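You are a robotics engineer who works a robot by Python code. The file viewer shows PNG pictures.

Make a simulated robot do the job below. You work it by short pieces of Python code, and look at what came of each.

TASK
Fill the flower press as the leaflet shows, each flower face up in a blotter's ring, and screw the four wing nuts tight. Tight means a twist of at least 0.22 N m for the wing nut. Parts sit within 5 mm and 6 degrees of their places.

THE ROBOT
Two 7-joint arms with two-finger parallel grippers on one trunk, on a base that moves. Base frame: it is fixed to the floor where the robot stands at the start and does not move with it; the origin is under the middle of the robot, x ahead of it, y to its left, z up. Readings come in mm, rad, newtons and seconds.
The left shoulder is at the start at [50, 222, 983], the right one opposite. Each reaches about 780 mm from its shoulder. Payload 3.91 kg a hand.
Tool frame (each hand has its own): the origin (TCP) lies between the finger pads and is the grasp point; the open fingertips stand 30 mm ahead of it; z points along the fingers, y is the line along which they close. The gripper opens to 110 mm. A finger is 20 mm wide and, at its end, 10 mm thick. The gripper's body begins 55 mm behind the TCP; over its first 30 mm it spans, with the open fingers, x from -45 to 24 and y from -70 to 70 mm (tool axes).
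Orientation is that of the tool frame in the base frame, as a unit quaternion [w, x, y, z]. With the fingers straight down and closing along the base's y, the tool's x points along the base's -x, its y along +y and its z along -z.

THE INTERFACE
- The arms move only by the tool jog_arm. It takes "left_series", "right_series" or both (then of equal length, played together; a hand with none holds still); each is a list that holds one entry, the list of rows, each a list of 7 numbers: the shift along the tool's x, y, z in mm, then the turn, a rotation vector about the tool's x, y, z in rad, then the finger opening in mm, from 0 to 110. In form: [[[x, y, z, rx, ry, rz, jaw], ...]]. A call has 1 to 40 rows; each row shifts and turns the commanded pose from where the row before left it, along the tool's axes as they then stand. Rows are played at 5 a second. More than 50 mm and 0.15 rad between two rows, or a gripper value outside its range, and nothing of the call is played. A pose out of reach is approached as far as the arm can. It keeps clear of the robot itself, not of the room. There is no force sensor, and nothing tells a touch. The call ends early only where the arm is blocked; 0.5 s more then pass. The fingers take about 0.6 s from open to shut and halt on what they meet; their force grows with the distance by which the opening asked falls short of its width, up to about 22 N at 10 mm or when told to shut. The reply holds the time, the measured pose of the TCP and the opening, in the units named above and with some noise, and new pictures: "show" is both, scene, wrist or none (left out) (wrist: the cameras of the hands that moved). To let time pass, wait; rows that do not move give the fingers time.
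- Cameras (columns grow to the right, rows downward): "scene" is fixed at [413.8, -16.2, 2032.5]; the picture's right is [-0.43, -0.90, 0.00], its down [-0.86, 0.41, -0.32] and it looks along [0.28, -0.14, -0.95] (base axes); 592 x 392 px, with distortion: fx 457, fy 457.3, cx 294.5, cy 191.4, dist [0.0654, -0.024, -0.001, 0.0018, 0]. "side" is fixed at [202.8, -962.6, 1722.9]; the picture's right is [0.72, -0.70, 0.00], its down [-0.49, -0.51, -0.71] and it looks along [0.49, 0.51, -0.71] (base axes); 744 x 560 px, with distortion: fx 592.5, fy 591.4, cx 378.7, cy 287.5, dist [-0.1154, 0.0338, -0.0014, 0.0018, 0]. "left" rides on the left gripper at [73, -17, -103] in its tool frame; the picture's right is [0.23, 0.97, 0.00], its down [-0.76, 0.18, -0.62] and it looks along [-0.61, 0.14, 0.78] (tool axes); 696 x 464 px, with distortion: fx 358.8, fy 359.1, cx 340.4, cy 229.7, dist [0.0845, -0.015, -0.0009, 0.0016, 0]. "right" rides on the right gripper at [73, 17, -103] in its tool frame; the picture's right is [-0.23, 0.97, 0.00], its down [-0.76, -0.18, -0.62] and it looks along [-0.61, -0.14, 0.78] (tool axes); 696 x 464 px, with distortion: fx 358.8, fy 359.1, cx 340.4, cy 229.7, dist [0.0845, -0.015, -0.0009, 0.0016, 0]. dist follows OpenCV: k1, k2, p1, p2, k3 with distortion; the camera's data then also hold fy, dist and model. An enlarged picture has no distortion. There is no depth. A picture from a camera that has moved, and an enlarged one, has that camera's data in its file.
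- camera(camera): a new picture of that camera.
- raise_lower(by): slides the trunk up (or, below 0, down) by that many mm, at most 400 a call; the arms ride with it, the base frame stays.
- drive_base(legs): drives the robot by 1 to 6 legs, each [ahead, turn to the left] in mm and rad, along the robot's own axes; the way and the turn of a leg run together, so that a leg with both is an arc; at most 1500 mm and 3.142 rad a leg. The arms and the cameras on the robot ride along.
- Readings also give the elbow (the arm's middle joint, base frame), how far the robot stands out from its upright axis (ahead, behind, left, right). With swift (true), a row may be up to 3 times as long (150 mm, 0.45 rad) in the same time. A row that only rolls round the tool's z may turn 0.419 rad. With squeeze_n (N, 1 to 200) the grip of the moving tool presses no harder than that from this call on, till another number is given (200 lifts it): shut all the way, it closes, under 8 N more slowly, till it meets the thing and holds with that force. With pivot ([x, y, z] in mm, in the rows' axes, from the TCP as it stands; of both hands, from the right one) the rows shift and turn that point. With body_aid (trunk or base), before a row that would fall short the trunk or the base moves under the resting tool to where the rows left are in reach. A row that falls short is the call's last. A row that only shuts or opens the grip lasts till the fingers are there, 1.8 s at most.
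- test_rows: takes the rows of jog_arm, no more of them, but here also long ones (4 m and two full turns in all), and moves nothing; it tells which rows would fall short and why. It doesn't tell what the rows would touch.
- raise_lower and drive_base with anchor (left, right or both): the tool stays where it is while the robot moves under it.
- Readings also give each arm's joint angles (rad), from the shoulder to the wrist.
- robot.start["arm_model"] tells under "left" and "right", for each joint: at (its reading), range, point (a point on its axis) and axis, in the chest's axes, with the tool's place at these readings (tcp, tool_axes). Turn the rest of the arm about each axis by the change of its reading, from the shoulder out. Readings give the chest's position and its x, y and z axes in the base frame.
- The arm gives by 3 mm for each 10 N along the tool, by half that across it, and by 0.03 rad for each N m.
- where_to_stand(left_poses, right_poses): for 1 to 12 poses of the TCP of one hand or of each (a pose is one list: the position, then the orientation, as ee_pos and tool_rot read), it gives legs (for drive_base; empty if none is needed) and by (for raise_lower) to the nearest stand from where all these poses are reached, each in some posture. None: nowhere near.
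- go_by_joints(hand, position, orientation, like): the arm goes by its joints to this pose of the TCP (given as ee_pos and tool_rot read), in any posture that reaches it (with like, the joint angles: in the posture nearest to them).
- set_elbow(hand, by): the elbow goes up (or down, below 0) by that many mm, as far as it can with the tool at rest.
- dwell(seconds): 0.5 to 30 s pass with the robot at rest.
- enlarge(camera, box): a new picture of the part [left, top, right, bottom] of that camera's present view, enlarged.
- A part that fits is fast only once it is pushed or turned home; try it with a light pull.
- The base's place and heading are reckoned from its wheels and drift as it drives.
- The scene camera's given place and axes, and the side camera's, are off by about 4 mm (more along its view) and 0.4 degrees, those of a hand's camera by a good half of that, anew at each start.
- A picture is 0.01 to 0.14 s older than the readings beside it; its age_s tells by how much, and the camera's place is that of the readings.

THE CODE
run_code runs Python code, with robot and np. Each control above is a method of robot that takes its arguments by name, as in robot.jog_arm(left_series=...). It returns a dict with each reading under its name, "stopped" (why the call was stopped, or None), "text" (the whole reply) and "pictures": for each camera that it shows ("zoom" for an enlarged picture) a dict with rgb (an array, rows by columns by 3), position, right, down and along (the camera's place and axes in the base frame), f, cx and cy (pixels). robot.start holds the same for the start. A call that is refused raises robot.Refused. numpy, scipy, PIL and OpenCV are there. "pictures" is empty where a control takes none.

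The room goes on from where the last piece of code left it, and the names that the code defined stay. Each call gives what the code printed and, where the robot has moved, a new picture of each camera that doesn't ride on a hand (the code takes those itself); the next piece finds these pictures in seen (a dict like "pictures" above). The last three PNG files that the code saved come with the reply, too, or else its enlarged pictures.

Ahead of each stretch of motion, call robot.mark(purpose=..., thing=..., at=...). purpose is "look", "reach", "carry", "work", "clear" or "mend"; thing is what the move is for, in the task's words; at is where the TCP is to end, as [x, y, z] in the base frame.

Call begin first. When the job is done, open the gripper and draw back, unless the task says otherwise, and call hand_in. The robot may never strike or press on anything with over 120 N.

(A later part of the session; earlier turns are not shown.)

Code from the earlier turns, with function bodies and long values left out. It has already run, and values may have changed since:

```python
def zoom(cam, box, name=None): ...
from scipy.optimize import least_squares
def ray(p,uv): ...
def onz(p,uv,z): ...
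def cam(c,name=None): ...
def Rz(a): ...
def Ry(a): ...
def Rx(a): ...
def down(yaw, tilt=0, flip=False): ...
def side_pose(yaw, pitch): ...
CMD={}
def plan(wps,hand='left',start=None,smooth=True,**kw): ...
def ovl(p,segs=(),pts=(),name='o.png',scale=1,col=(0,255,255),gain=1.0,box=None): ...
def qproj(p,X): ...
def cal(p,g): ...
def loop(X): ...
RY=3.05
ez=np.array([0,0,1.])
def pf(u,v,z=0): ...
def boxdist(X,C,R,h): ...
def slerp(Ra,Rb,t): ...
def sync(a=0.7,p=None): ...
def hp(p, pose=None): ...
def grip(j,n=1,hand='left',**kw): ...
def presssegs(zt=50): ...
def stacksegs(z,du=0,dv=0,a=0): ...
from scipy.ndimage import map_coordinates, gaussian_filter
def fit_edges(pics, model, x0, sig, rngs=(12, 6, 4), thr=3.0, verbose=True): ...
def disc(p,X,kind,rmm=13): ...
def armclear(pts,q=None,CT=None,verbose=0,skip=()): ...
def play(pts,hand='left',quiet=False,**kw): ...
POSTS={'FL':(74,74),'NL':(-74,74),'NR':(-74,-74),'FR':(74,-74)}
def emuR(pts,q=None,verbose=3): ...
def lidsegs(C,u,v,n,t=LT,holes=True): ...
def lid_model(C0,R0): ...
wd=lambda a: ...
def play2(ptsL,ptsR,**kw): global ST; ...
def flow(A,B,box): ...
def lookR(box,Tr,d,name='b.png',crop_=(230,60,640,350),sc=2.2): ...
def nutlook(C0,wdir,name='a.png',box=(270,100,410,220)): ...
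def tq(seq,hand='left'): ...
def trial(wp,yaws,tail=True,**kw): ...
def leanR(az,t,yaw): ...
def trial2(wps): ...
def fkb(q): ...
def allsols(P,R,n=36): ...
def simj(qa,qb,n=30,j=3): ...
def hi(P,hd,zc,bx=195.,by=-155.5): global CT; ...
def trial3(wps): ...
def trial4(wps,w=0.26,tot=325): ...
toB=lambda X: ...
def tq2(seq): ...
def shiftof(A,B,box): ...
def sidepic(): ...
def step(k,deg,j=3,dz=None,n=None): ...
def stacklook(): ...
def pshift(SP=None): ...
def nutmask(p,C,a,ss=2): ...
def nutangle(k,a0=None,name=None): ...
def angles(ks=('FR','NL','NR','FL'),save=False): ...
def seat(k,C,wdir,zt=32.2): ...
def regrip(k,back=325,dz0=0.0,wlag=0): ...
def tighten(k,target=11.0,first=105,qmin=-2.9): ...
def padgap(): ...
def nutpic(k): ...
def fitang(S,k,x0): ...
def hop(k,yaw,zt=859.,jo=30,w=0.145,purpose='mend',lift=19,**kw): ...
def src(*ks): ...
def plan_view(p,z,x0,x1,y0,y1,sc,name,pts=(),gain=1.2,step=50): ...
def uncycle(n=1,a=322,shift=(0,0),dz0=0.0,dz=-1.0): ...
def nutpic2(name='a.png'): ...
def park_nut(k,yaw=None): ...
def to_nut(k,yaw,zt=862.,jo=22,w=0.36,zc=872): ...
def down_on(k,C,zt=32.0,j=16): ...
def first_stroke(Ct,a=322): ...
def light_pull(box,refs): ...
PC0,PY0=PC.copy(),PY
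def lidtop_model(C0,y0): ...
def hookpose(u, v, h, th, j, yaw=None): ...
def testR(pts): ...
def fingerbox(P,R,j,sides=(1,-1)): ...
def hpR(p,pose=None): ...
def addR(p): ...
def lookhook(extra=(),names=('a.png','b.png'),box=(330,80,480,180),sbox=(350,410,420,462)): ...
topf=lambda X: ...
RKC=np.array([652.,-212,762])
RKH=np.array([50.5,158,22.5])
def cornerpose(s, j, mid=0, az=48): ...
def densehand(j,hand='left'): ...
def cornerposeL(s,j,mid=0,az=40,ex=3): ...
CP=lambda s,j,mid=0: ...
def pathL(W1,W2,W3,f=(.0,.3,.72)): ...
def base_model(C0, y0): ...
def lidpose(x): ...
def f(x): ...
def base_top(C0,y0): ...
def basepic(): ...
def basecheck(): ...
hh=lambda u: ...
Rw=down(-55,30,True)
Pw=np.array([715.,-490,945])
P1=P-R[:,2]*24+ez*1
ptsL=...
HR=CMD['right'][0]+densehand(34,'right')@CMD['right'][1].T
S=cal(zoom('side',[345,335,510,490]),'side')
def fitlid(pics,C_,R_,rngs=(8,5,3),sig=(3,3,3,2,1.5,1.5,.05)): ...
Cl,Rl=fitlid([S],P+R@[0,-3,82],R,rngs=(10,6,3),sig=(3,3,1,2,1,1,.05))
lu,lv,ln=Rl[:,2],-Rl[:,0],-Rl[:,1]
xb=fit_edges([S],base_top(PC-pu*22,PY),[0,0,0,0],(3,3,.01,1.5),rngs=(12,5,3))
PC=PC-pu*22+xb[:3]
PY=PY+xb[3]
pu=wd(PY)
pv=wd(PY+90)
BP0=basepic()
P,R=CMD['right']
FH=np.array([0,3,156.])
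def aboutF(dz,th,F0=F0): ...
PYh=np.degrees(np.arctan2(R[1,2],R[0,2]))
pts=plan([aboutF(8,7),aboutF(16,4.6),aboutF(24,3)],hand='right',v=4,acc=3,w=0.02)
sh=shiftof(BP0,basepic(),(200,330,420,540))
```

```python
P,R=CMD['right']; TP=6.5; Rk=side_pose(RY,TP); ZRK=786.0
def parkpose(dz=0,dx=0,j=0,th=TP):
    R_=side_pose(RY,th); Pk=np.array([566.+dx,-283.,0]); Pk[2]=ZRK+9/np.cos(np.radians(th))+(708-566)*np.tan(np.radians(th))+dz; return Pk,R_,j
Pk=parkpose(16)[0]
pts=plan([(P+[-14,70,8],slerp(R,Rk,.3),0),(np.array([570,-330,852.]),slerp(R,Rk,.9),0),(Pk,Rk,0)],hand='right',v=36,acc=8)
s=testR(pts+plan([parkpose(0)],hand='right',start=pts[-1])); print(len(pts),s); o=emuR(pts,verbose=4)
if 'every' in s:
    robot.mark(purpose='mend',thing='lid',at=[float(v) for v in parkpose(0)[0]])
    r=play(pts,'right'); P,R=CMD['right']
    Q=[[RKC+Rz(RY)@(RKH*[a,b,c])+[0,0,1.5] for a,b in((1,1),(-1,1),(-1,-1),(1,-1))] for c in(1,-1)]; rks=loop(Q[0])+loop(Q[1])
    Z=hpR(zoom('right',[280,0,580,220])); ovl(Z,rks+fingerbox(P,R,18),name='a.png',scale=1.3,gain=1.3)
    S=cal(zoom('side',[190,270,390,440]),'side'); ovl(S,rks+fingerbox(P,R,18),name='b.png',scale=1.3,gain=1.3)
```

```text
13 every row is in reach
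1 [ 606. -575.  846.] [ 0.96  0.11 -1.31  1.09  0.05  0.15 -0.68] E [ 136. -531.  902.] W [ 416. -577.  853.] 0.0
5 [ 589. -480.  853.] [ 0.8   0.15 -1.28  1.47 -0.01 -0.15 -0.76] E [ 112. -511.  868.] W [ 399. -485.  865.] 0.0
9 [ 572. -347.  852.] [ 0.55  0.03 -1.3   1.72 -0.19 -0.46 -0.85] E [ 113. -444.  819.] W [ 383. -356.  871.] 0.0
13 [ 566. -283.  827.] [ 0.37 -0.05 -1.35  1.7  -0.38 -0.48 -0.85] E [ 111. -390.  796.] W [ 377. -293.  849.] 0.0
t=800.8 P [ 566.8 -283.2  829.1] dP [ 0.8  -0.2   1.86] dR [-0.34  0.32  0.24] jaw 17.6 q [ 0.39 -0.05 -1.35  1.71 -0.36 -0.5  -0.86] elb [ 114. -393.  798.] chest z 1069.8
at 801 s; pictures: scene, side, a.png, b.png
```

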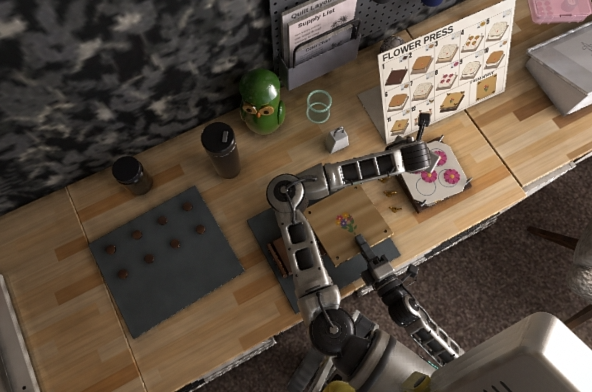

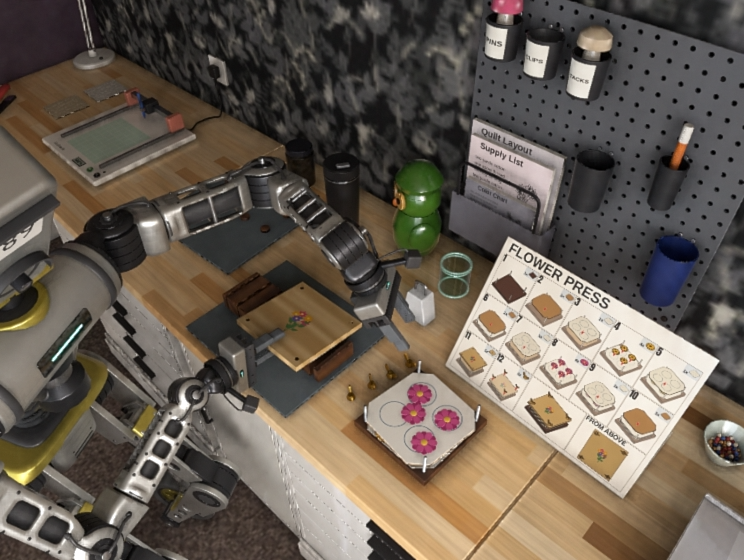

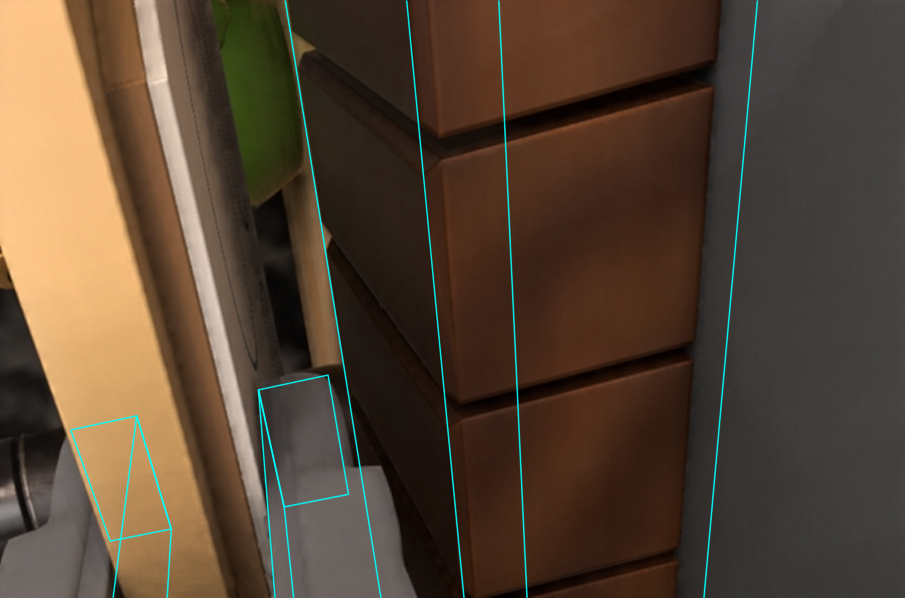

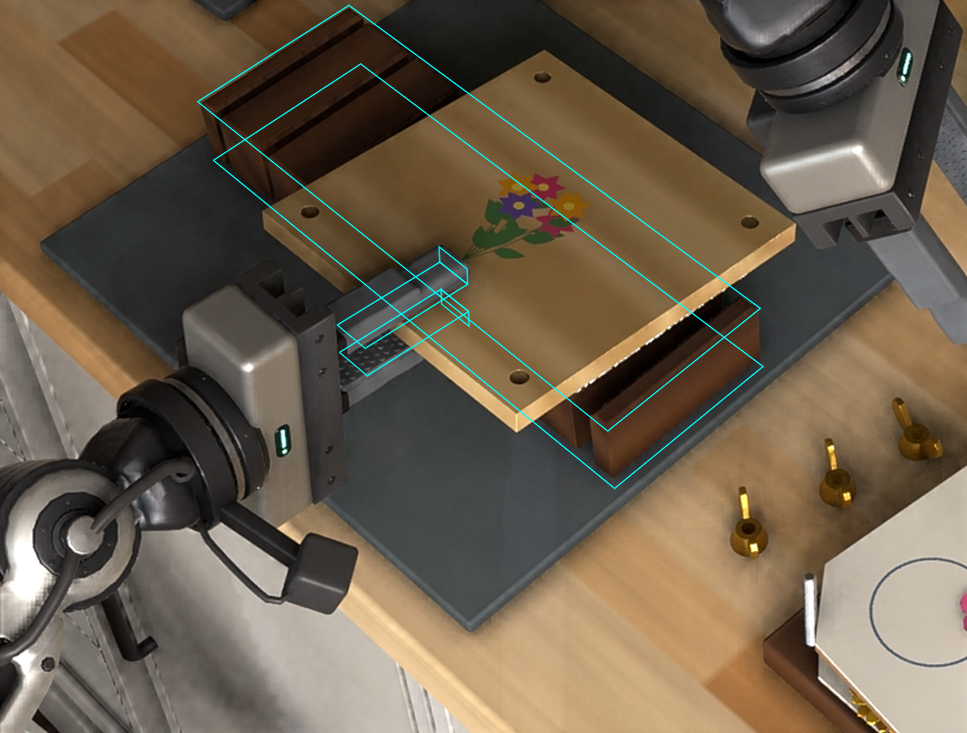

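```python
pts=plan([parkpose(1.5)],hand='right',v=6,acc=4); Pk,Rk,_=pts[-1]
pts+=[(Pk,Rk,j) for j in(19,25,32,39,46,53,60,62)]
r=play(pts,'right')
Z=hpR(zoom('right',[230,0,580,240])); ovl(Z,fingerbox(Pk,Rk,62),name='a.png',scale=1.3,gain=1.3)
S=cal(zoom('side',[190,270,390,440]),'side'); ovl(S,fingerbox(Pk,Rk,62),name='b.png',scale=1.3,gain=1.3)
S=cal(zoom('side',[345,350,505,495]),'side'); ovl(S,presssegs(49.5),name='c.png',scale=1.4,gain=1.0)
```

```text
t=806.3 P [ 566.5 -284.2  816.9] dP [ 0.5  -1.2   4.16] dR [-0.06  0.15 -0.06] jaw 60.4 q [ 0.35 -0.05 -1.34  1.67 -0.4  -0.45 -0.85] elb [ 109. -385.  796.] chest z 1069.8
at 806 s; pictures: scene, side, a.png, b.png, c.png
```

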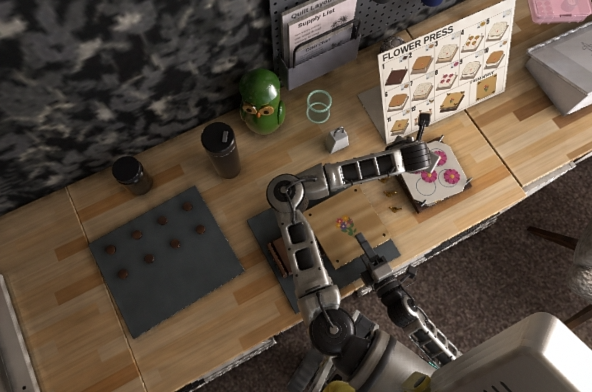

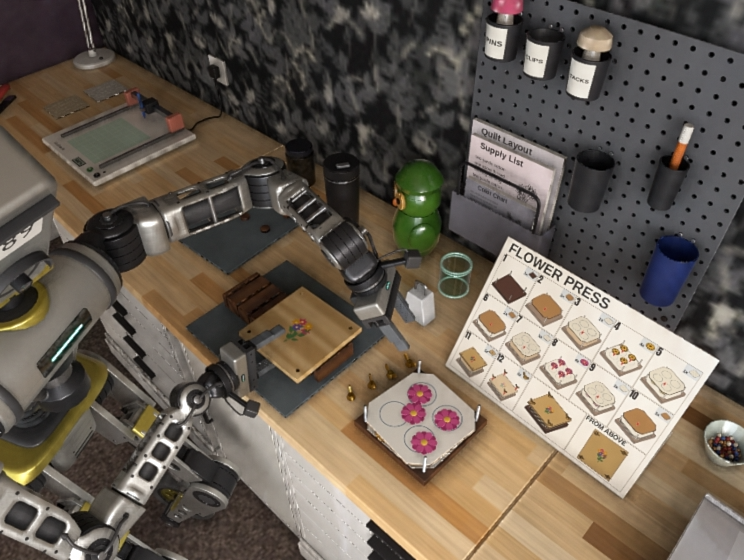

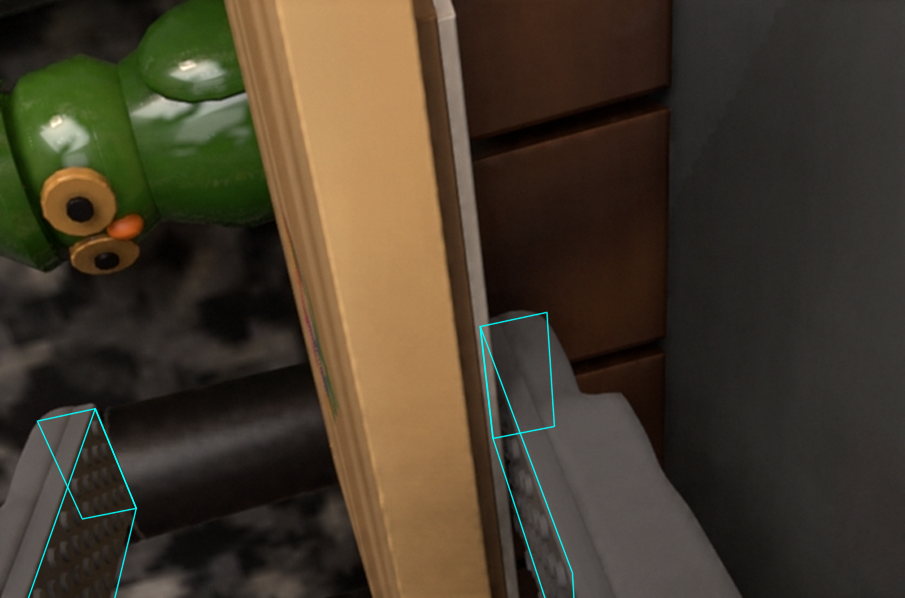

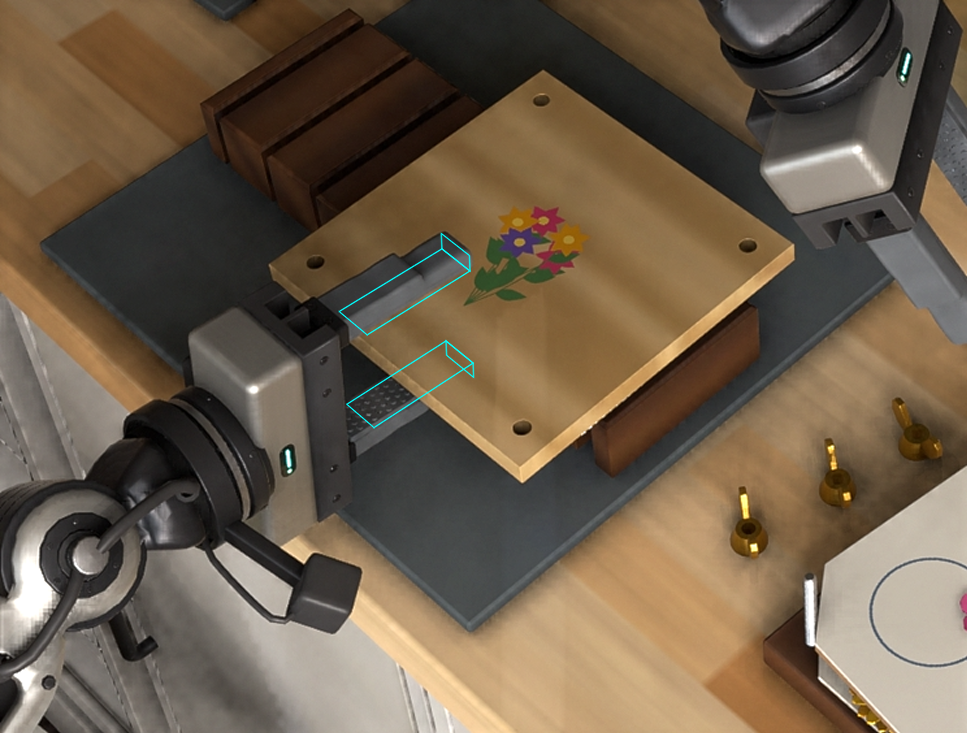

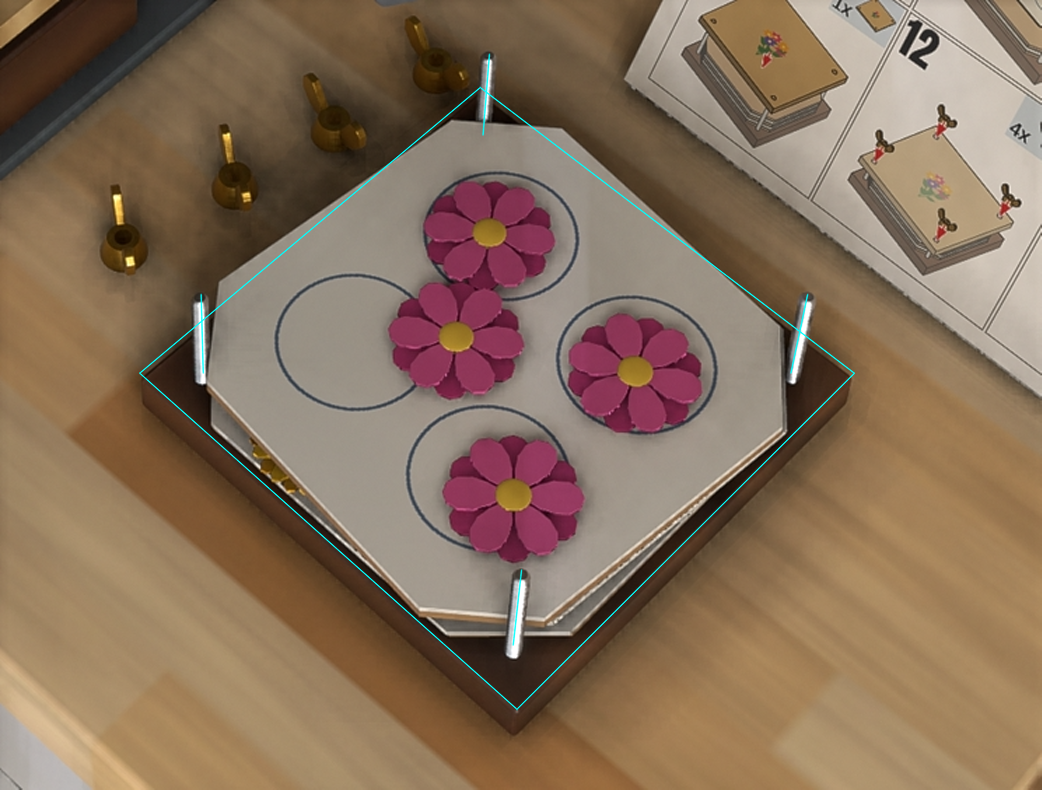

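```python
xb=fit_edges([S],base_top(PC,PY),[0,0,0,0],(3,3,.01,1.5),rngs=(6,4,3)); PC=PC+xb[:3]; PY=PY+xb[3]; pu=wd(PY); pv=wd(PY+90); print(PC,PY)
def rings_fit2(p,x0,rngs=(5,2.5),wz=.1,wa=.02):
    im=gaussian_filter(p['rgb'].astype(float),(1,1,0)); g=im.mean(2); x=np.array(x0,float); z=x0[3]
    for rng in rngs:
        Q=[]
        for a in(-35,35):
            for b in(-35,35):
                C=pf(*(Rz(x[2])[:2,:2]@[a,b]+x[:2]),x[3])
                for t in np.arange(0,6.28,.08):
                    rr=np.arange(27.54-rng,27.54+rng,.05); uv=qproj(p,C+rr[:,None]*np.array([np.cos(t),np.sin(t),0]))
                    if uv.min()<1 or uv[:,0].max()>g.shape[1]-2 or uv[:,1].max()>g.shape[0]-2: continue
                    v=map_coordinates(g,[uv[:,1],uv[:,0]],order=1); k=v.argmin(); e=min(v[:8].mean(),v[-8:].mean())
                    ends=np.array([im[int(uv[i,1]),int(uv[i,0])] for i in(0,-1)])
                    if e-v[k]>0.18*e and 10<k<len(rr)-10 and e>0.5*np.percentile(g,90) and (ends.min(1)/ends.max(1)).min()>.7: Q.append((a,b,uv[k]))
        if len(Q)<15: print('few ring points',len(Q)); return None
        V=np.array([ray(p,q[2])[1] for q in Q]); AB=np.array([q[:2] for q in Q],float)
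        def f(y):
            X=p['position']+V*((PC[2]+y[3]-p['position'][2])/V[:,2])[:,None]; U=((X-PC)@Rz(PY))[:,:2]
            return np.concatenate([np.linalg.norm(U-(AB@Rz(y[2])[:2,:2].T+y[:2]),axis=1)-27.54,[y[2]*wa,(y[3]-z)*wz]])
        s=least_squares(f,x,loss='cauchy',f_scale=.2); x=s.x
    print('rings',x,len(Q),np.median(np.abs(s.fun)).round(2)); return x
xm=rings_fit2(S,[0,0,-5,17.6],rngs=(7,4,2.5),wz=30)
ovl(S,stacksegs(17.6,*xm[:3])+stacksegs(6,-2.5,0,0),name='a.png',scale=1.4)
S2=cal(zoom('side',[370,430,450,490]),'side'); ovl(S2,stacksegs(17.6,*xm[:3])+presssegs(49.5),name='b.png',scale=1.3,gain=1.2)
pl=hp(cam('left')); ovl(pl,presssegs(49.5),name='c.png')
```

```text
fit [-0.78 -0.49 -0.    0.11] n [60] med 0.02
[ 688.67 -579.71  758.2 ] 1.0367173915537635
rings [-2.4  -0.24 -5.45 17.6 ] 206 0.1
at 806 s; pictures: a.png, b.png, c.png
```

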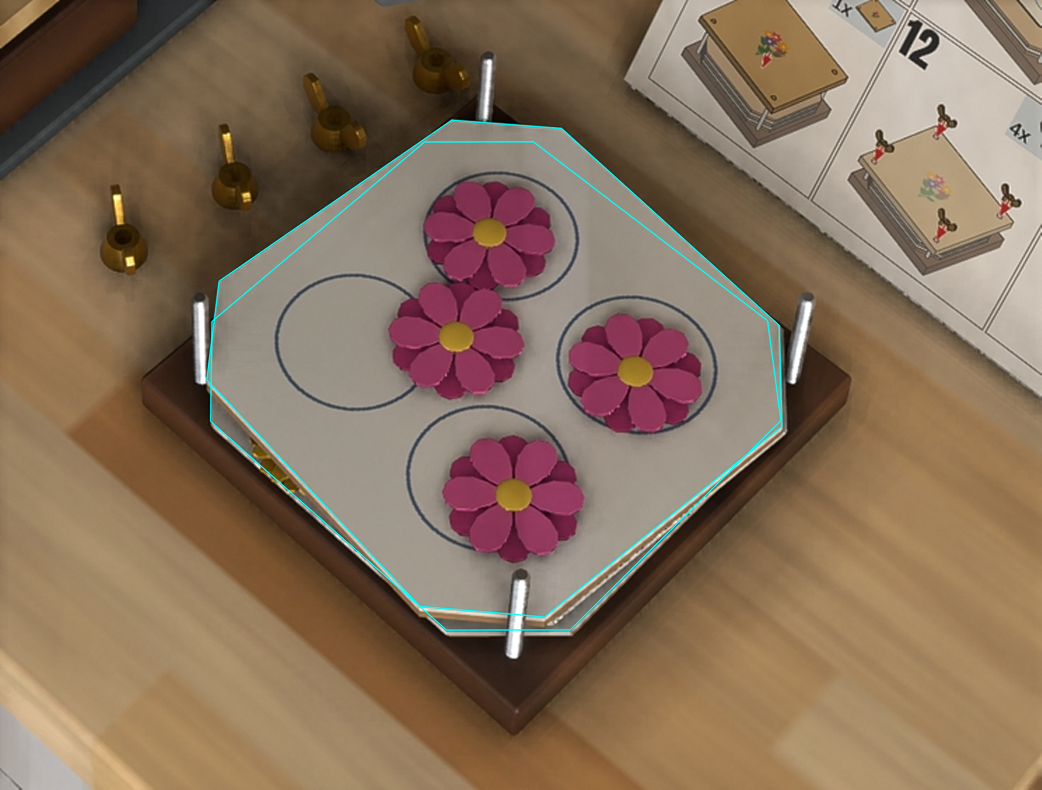

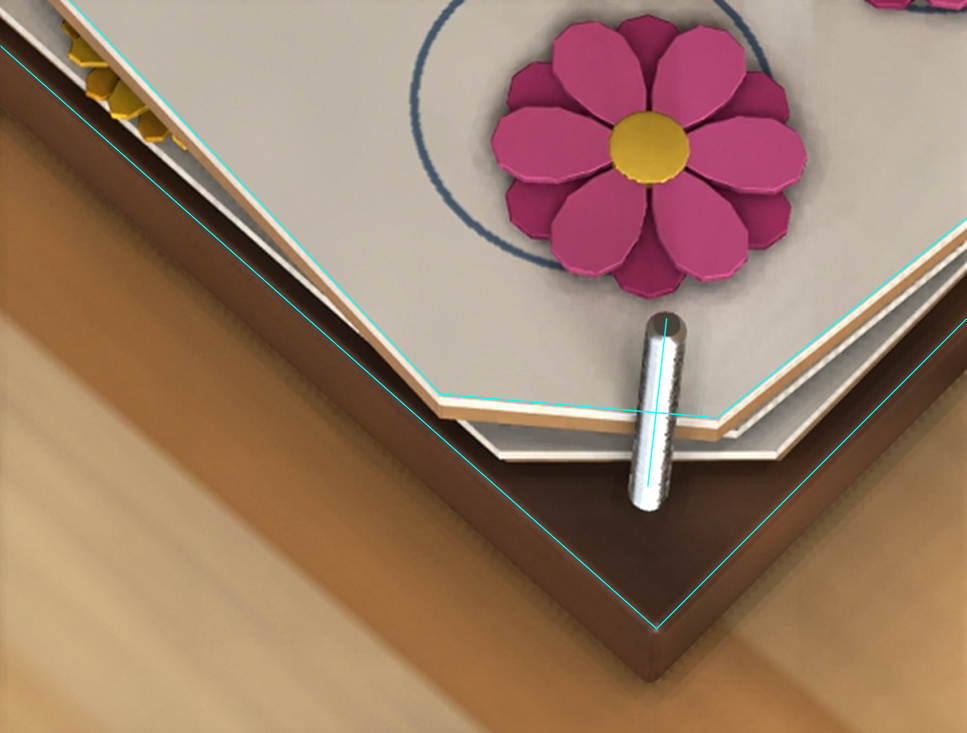

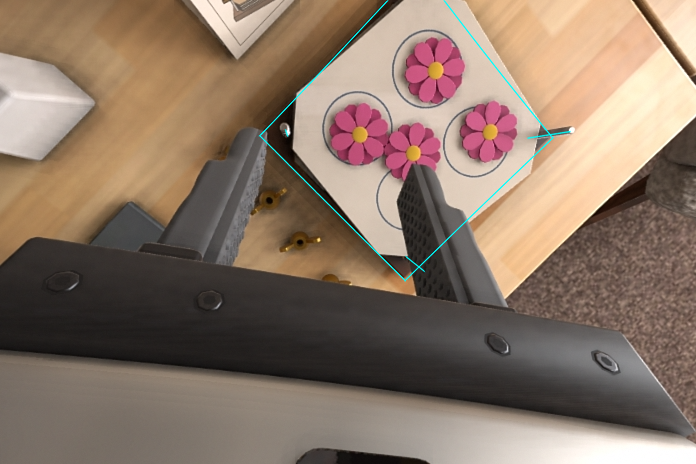

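```python
Rw=down(-55,30,True); LE_=np.array([-10,0,30.])
def presspose(h): 
    uv=Rz(xm[2])[:2,:2]@[77,0]+xm[:2]; return pf(uv[0],uv[1],h)-Rw@LE_,Rw,0
YM=PY+xm[2]
P,R=CMD['right']; Pa,Ra,_=hookpose(-99,-10,16.3,14,44,yaw=YM)
ptsR=plan([(P-wd(RY)*50+ez*0,R,60),(np.array([500,-400,822.]),slerp(R,Ra,.4),52),(Pa-pu*30+pv*25+ez*8,slerp(R,Ra,.9),46),(Pa,Ra,44)],hand='right',v=38,acc=10)
Pl_=presspose(24)[0]; ptsL=plan([(Pl_+[-12,22,60],Rw,20),(Pl_,Rw,0)],v=22,acc=7)
print(len(ptsL),len(ptsR),testR(ptsR),tq(ptsL+plan([presspose(13)],start=ptsL[-1]))); o=armclear(ptsL)
def densehand(j,hand='left'):
    b=lambda xs,ys,zs:[(x,y,z) for x in np.linspace(*xs) for y in np.linspace(*ys) for z in np.linspace(*zs)]
    g=b((-45,24,6),(-70,70,9),(-55,-85,3))+b((-45,24,6),(-60,60,8),(-85,-120,4))+b((60,98,4),(-40,5,4),(-90,-128,4))+b((-72,-45,3),(-25,25,4),(-90,-140,5))
    g+=[(x,s*(j/2+t),z) for x in(-10,10) for s in(-1,1) for t,z in((0,30),(10,30),(13,13),(0,0),(15,0),(18,-25),(22,-55))]
    g+=[(45*np.cos(a),45*np.sin(a),z) for a in np.arange(0,6.28,.4) for z in(-140,-160,-190,-225)]
    g=np.array(g,float); return g*[1,-1,1] if hand=='right' else g
SWC=np.array([648.,-278.5,795]); 
def roomclear(pts,hand):
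    out=[]
    for P_,R_,j_ in pts:
        X=P_+densehand(j_,hand)@R_.T; edge=485-0.053*(X[:,1]+285)
        over=X[:,0]>edge-4; mat=(X[:,0]>503-0.053*(X[:,1]+285))&(X[:,1]>-388)
        out.append((round(float((X[over,2]-740-5*mat[over]).min())) if over.any() else 99,round(float(boxdist(X,SWC,Rz(RY),[90,90,9]).min())),round(float(boxdist(X,PC+[0,0,15],Rz(PY),[90,90,33]).min()))))
    return out
print(roomclear(ptsR,'right'))
```

```text
10 13 every row is in reach every row is in reach
arm clearance (1000000000.0,) max err 0.0 end elbow [ 675. -218. 1017.] q [ 1.35  0.65 -1.49  1.13  1.11 -1.02 -2.45]
[(9, 7, 165), (22, 7, 180), (24, 22, 197), (30, 30, 167), (34, 35, 136), (41, 43, 106), (41, 68, 81), (40, 100, 64), (37, 134, 54), (34, 155, 42), (30, 162, 28), (27, 161, 15), (8, 160, 8)]
at 806 s; pictures: scene, side
```

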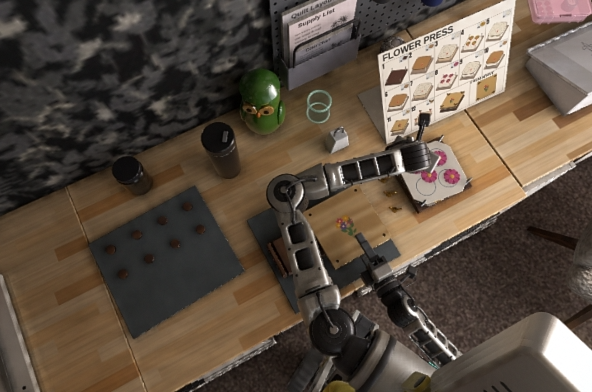

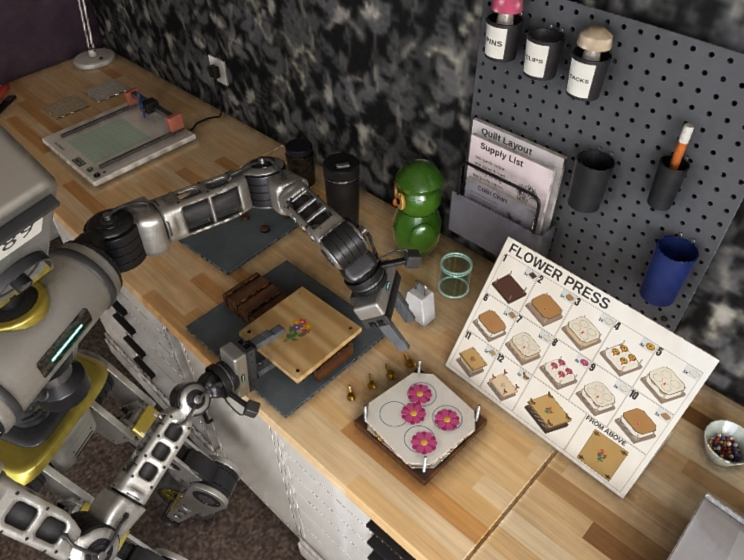

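```python
robot.mark(purpose='mend',thing='blotter',at=[float(v) for v in hookpose(-60,-10,25,10,7,yaw=YM)[0]])
r=play2(ptsL,ptsR); pl=cam('left'); sync(0.7,pl)
ex=stacksegs(17.6,*xm[:3])+presssegs(49.5)
Z,S=lookhook(ex,sbox=(345,370,505,495),box=(300,40,520,200))
P,R=CMD['left']; S=cal(zoom('side',[415,370,485,422]),'side'); ovl(S,ex+fingerbox(P,R,0),name='c.png',scale=1.2)
```

```text
left 809.3 [ 759.9 -581.5  813. ] [ 0.49 -0.77 -0.18] [0.42 0.02 0.23] 0.0 [1.325, 0.641, -1.447, 1.121, 1.086, -1.04, -2.466]
right 809.3 [ 567.7 -588.8  808. ] [1.55 0.87 4.9 ] [ 0.03 -0.09  0.02] 45.3 [1.014, 0.251, -1.461, 1.272, 0.232, -0.084, -0.728]
sync [ 0.68 -1.09 -0.66] [0.36 0.04 0.19]
at 809 s; pictures: scene, side, a.png, b.png, c.png
```

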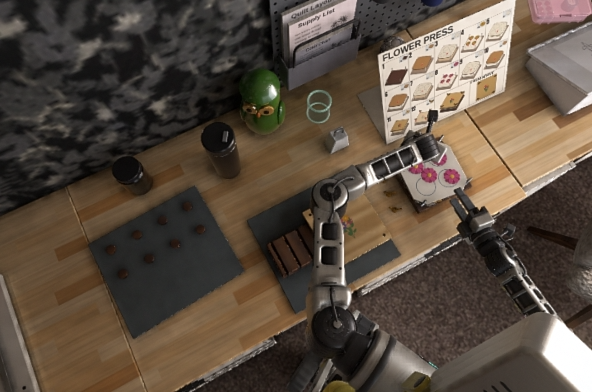

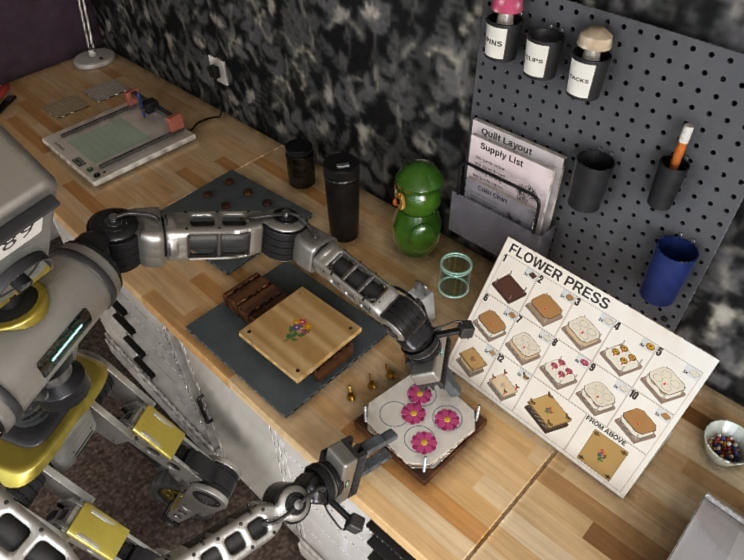

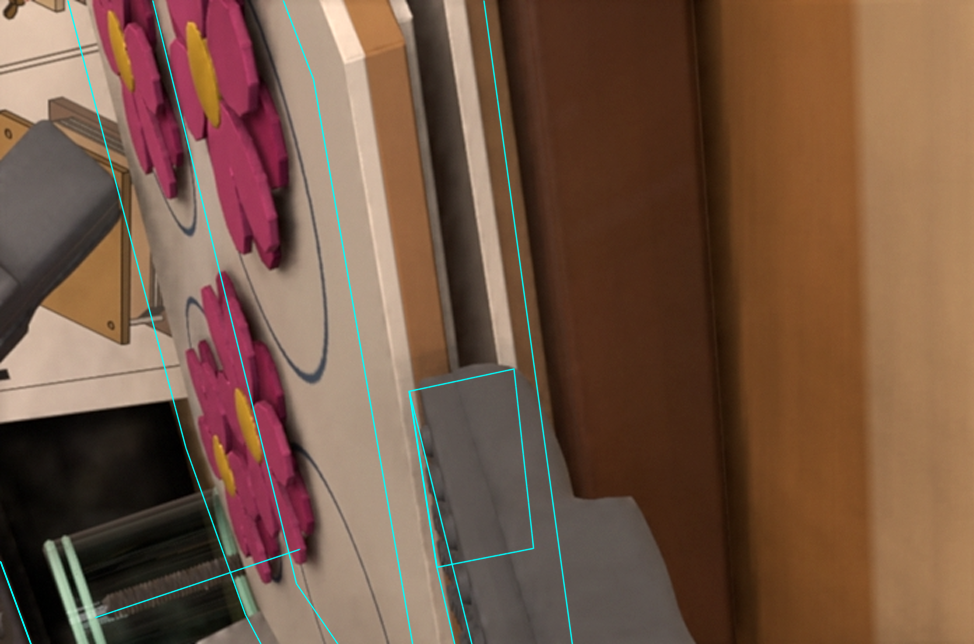

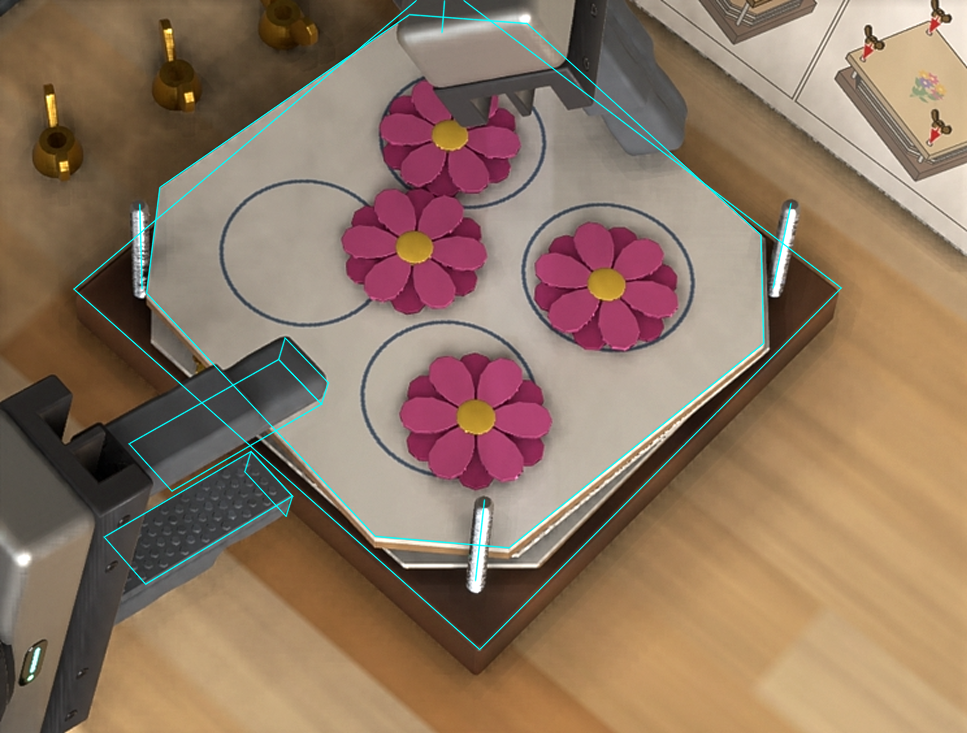

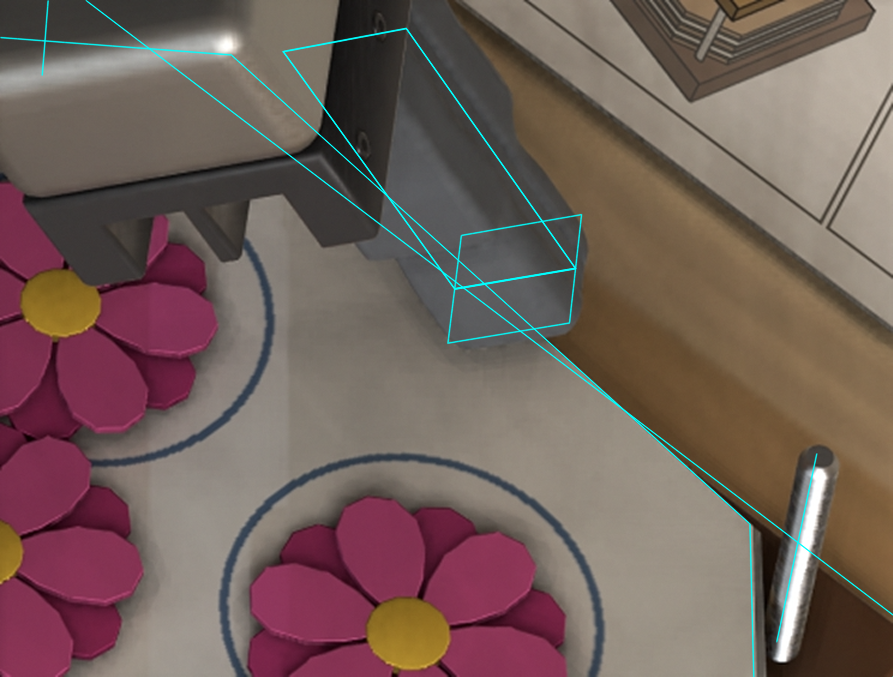

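```python
r=play(plan([presspose(14.3)],v=2.5,acc=2))
Z,S=lookhook(sbox=(345,370,505,495),box=(300,40,520,200))
```

```text
t=810.4 P [ 758.6 -580.8  805.9] dP [-0.81 -0.07  2.42] dR [-0.02  0.09 -0.01] jaw 0.0 q [ 1.31  0.64 -1.45  1.13  1.07 -1.02 -2.46] elb [ 677. -220. 1009.] chest z 1069.8
at 810 s; pictures: scene, side, a.png, b.png
```

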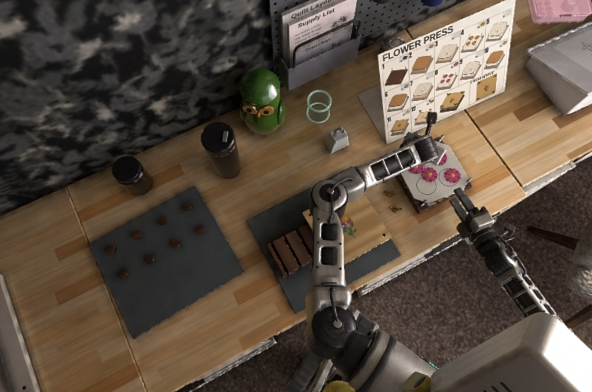

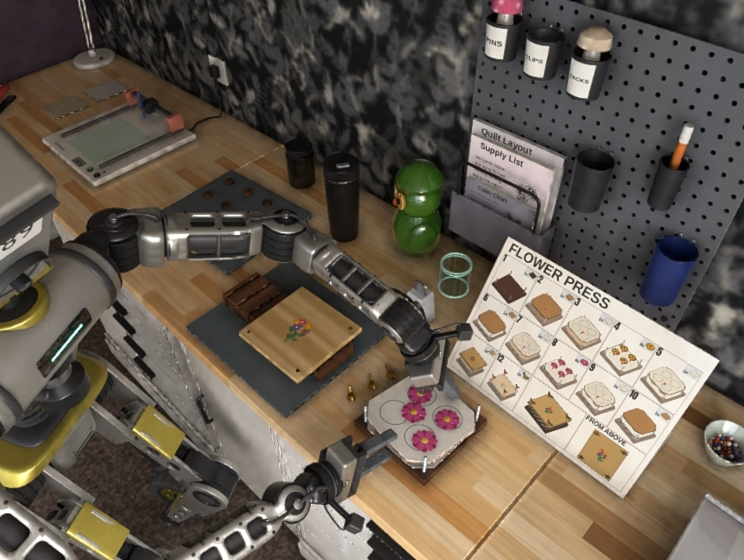

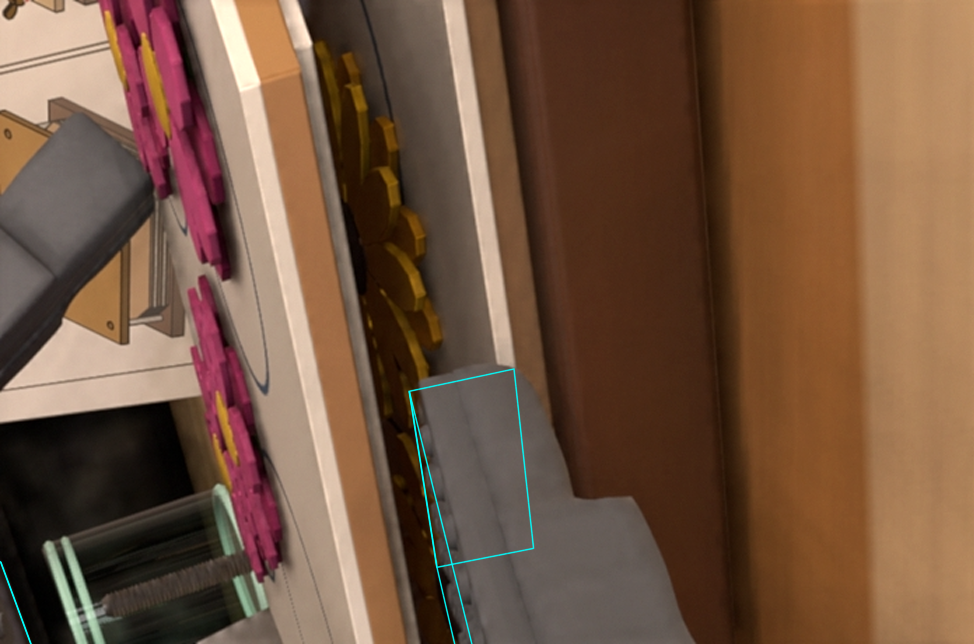

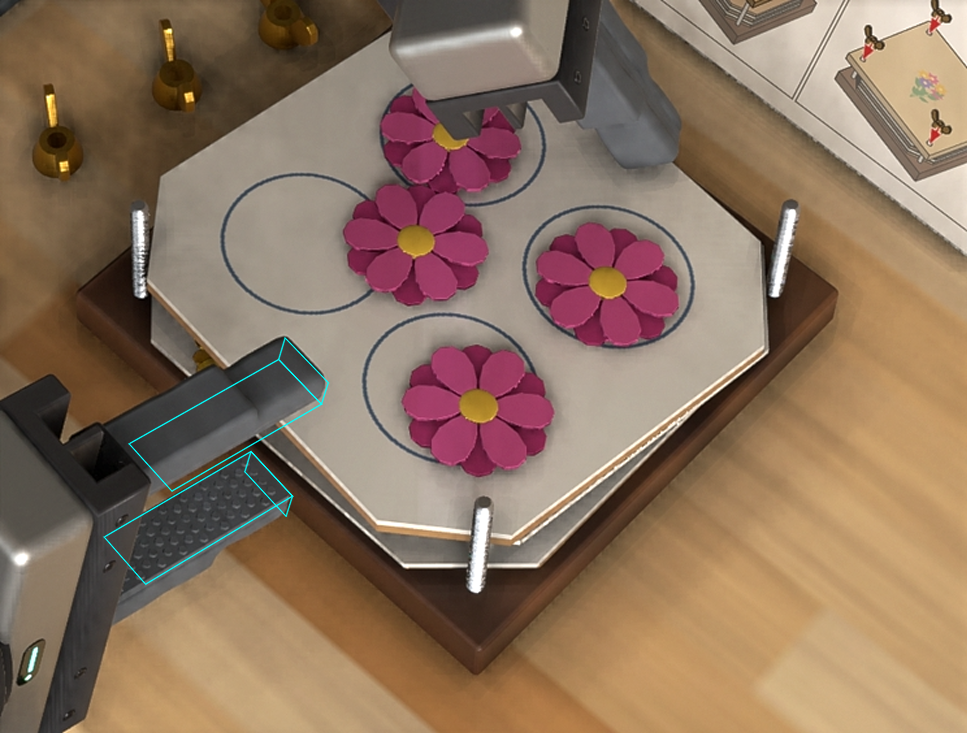

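```python
BP0=basepic()
r=play(plan([hookpose(-93,-10,14.8,17,44,yaw=YM),hookpose(-87.5,-10,13.6,19,44,yaw=YM)],hand='right',v=5,acc=3,w=0.04),'right')
Z,S=lookhook(sbox=(365,420,435,472),box=(340,90,460,170))
```

```text
t=811.6 P [ 580.2 -588.7  808.1] dP [-0.02  0.96  5.73] dR [-0.12  0.07 -0.15] jaw 45.3 q [ 1.15  0.2  -1.61  1.23  0.34 -0.13 -0.67] elb [ 123. -564.  947.] chest z 1069.8
at 812 s; pictures: scene, side, a.png, b.png
```

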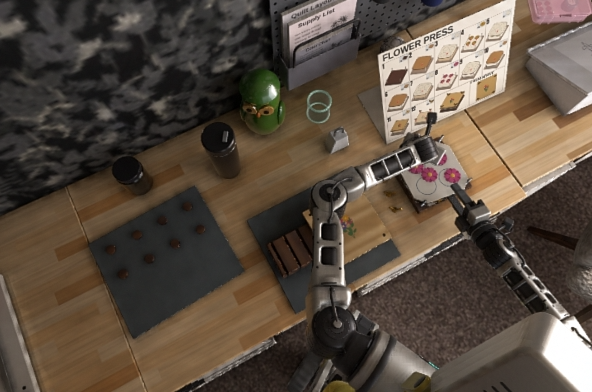

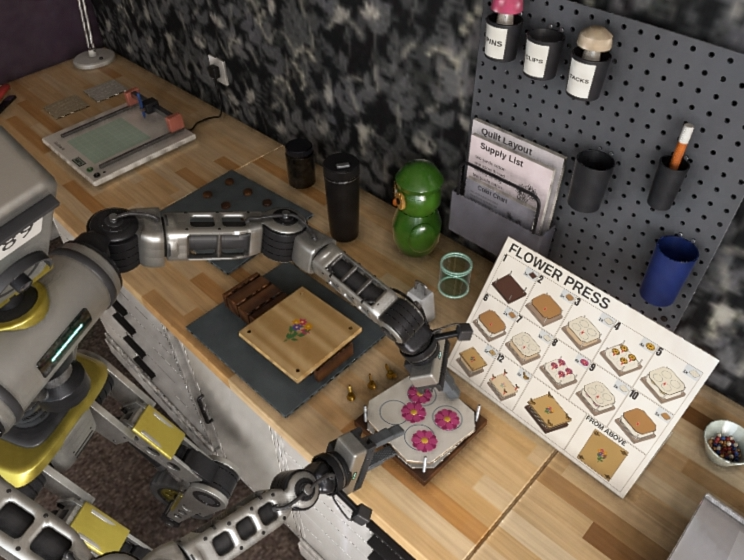

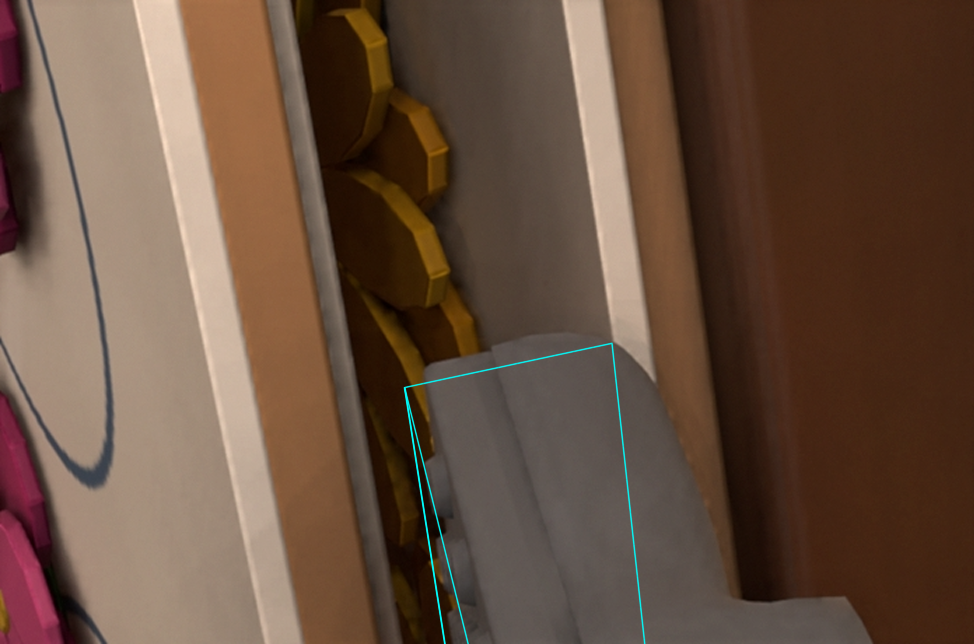

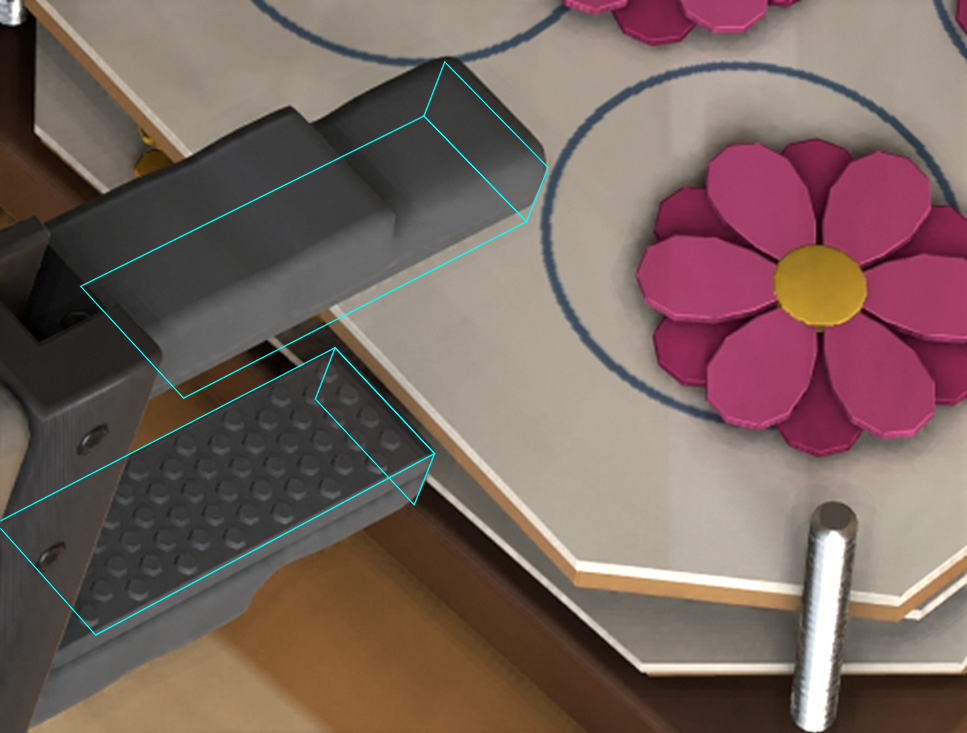

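```python
def flowers_side(kind,z,guess,name=None,S=None):
    S=S or cal(zoom('side',[370,365,490,470]),'side'); out={}
    for k,(a,b) in guess.items():
        X=pf(a,b,z(a) if callable(z) else z); uv,r_=disc(S,X,kind); out[k]=topf(onz(S,uv,X[2]))[:2].round(1)
    return out
PK={'FL':(30,28),'NL':(-4,12),'NR':(-40,-45),'FR':(28,-38)}
r=play(plan([hookpose(-82,-10,13.4,19,44,yaw=YM)],hand='right',v=2.5,acc=2),'right',quiet=True); basecheck()
r=play(plan([hookpose(-77.5,-10,17,18,44,yaw=YM),hookpose(-70,-10.6,22,15,44,yaw=YM),hookpose(-57,-11.6,24,12,44,yaw=YM)],hand='right',v=4,acc=3,w=0.03),'right'); basecheck()
Z,S=lookhook(sbox=(345,370,505,495),box=(280,20,520,200))
```

```text
base shift px (array([0.15, 0.16]), 1.0)
t=814.3 P [ 607.9 -590.7  816.3] dP [ 0.71 -0.27  6.34] dR [-0.28  0.01  0.13] jaw 45.5 q [ 1.04  0.1  -1.46  1.07  0.24 -0.01 -0.73] elb [ 143. -539.  922.] chest z 1069.8
base shift px (array([-0.67, -0.4 ]), 0.85)
at 814 s; pictures: scene, side, a.png, b.png
```

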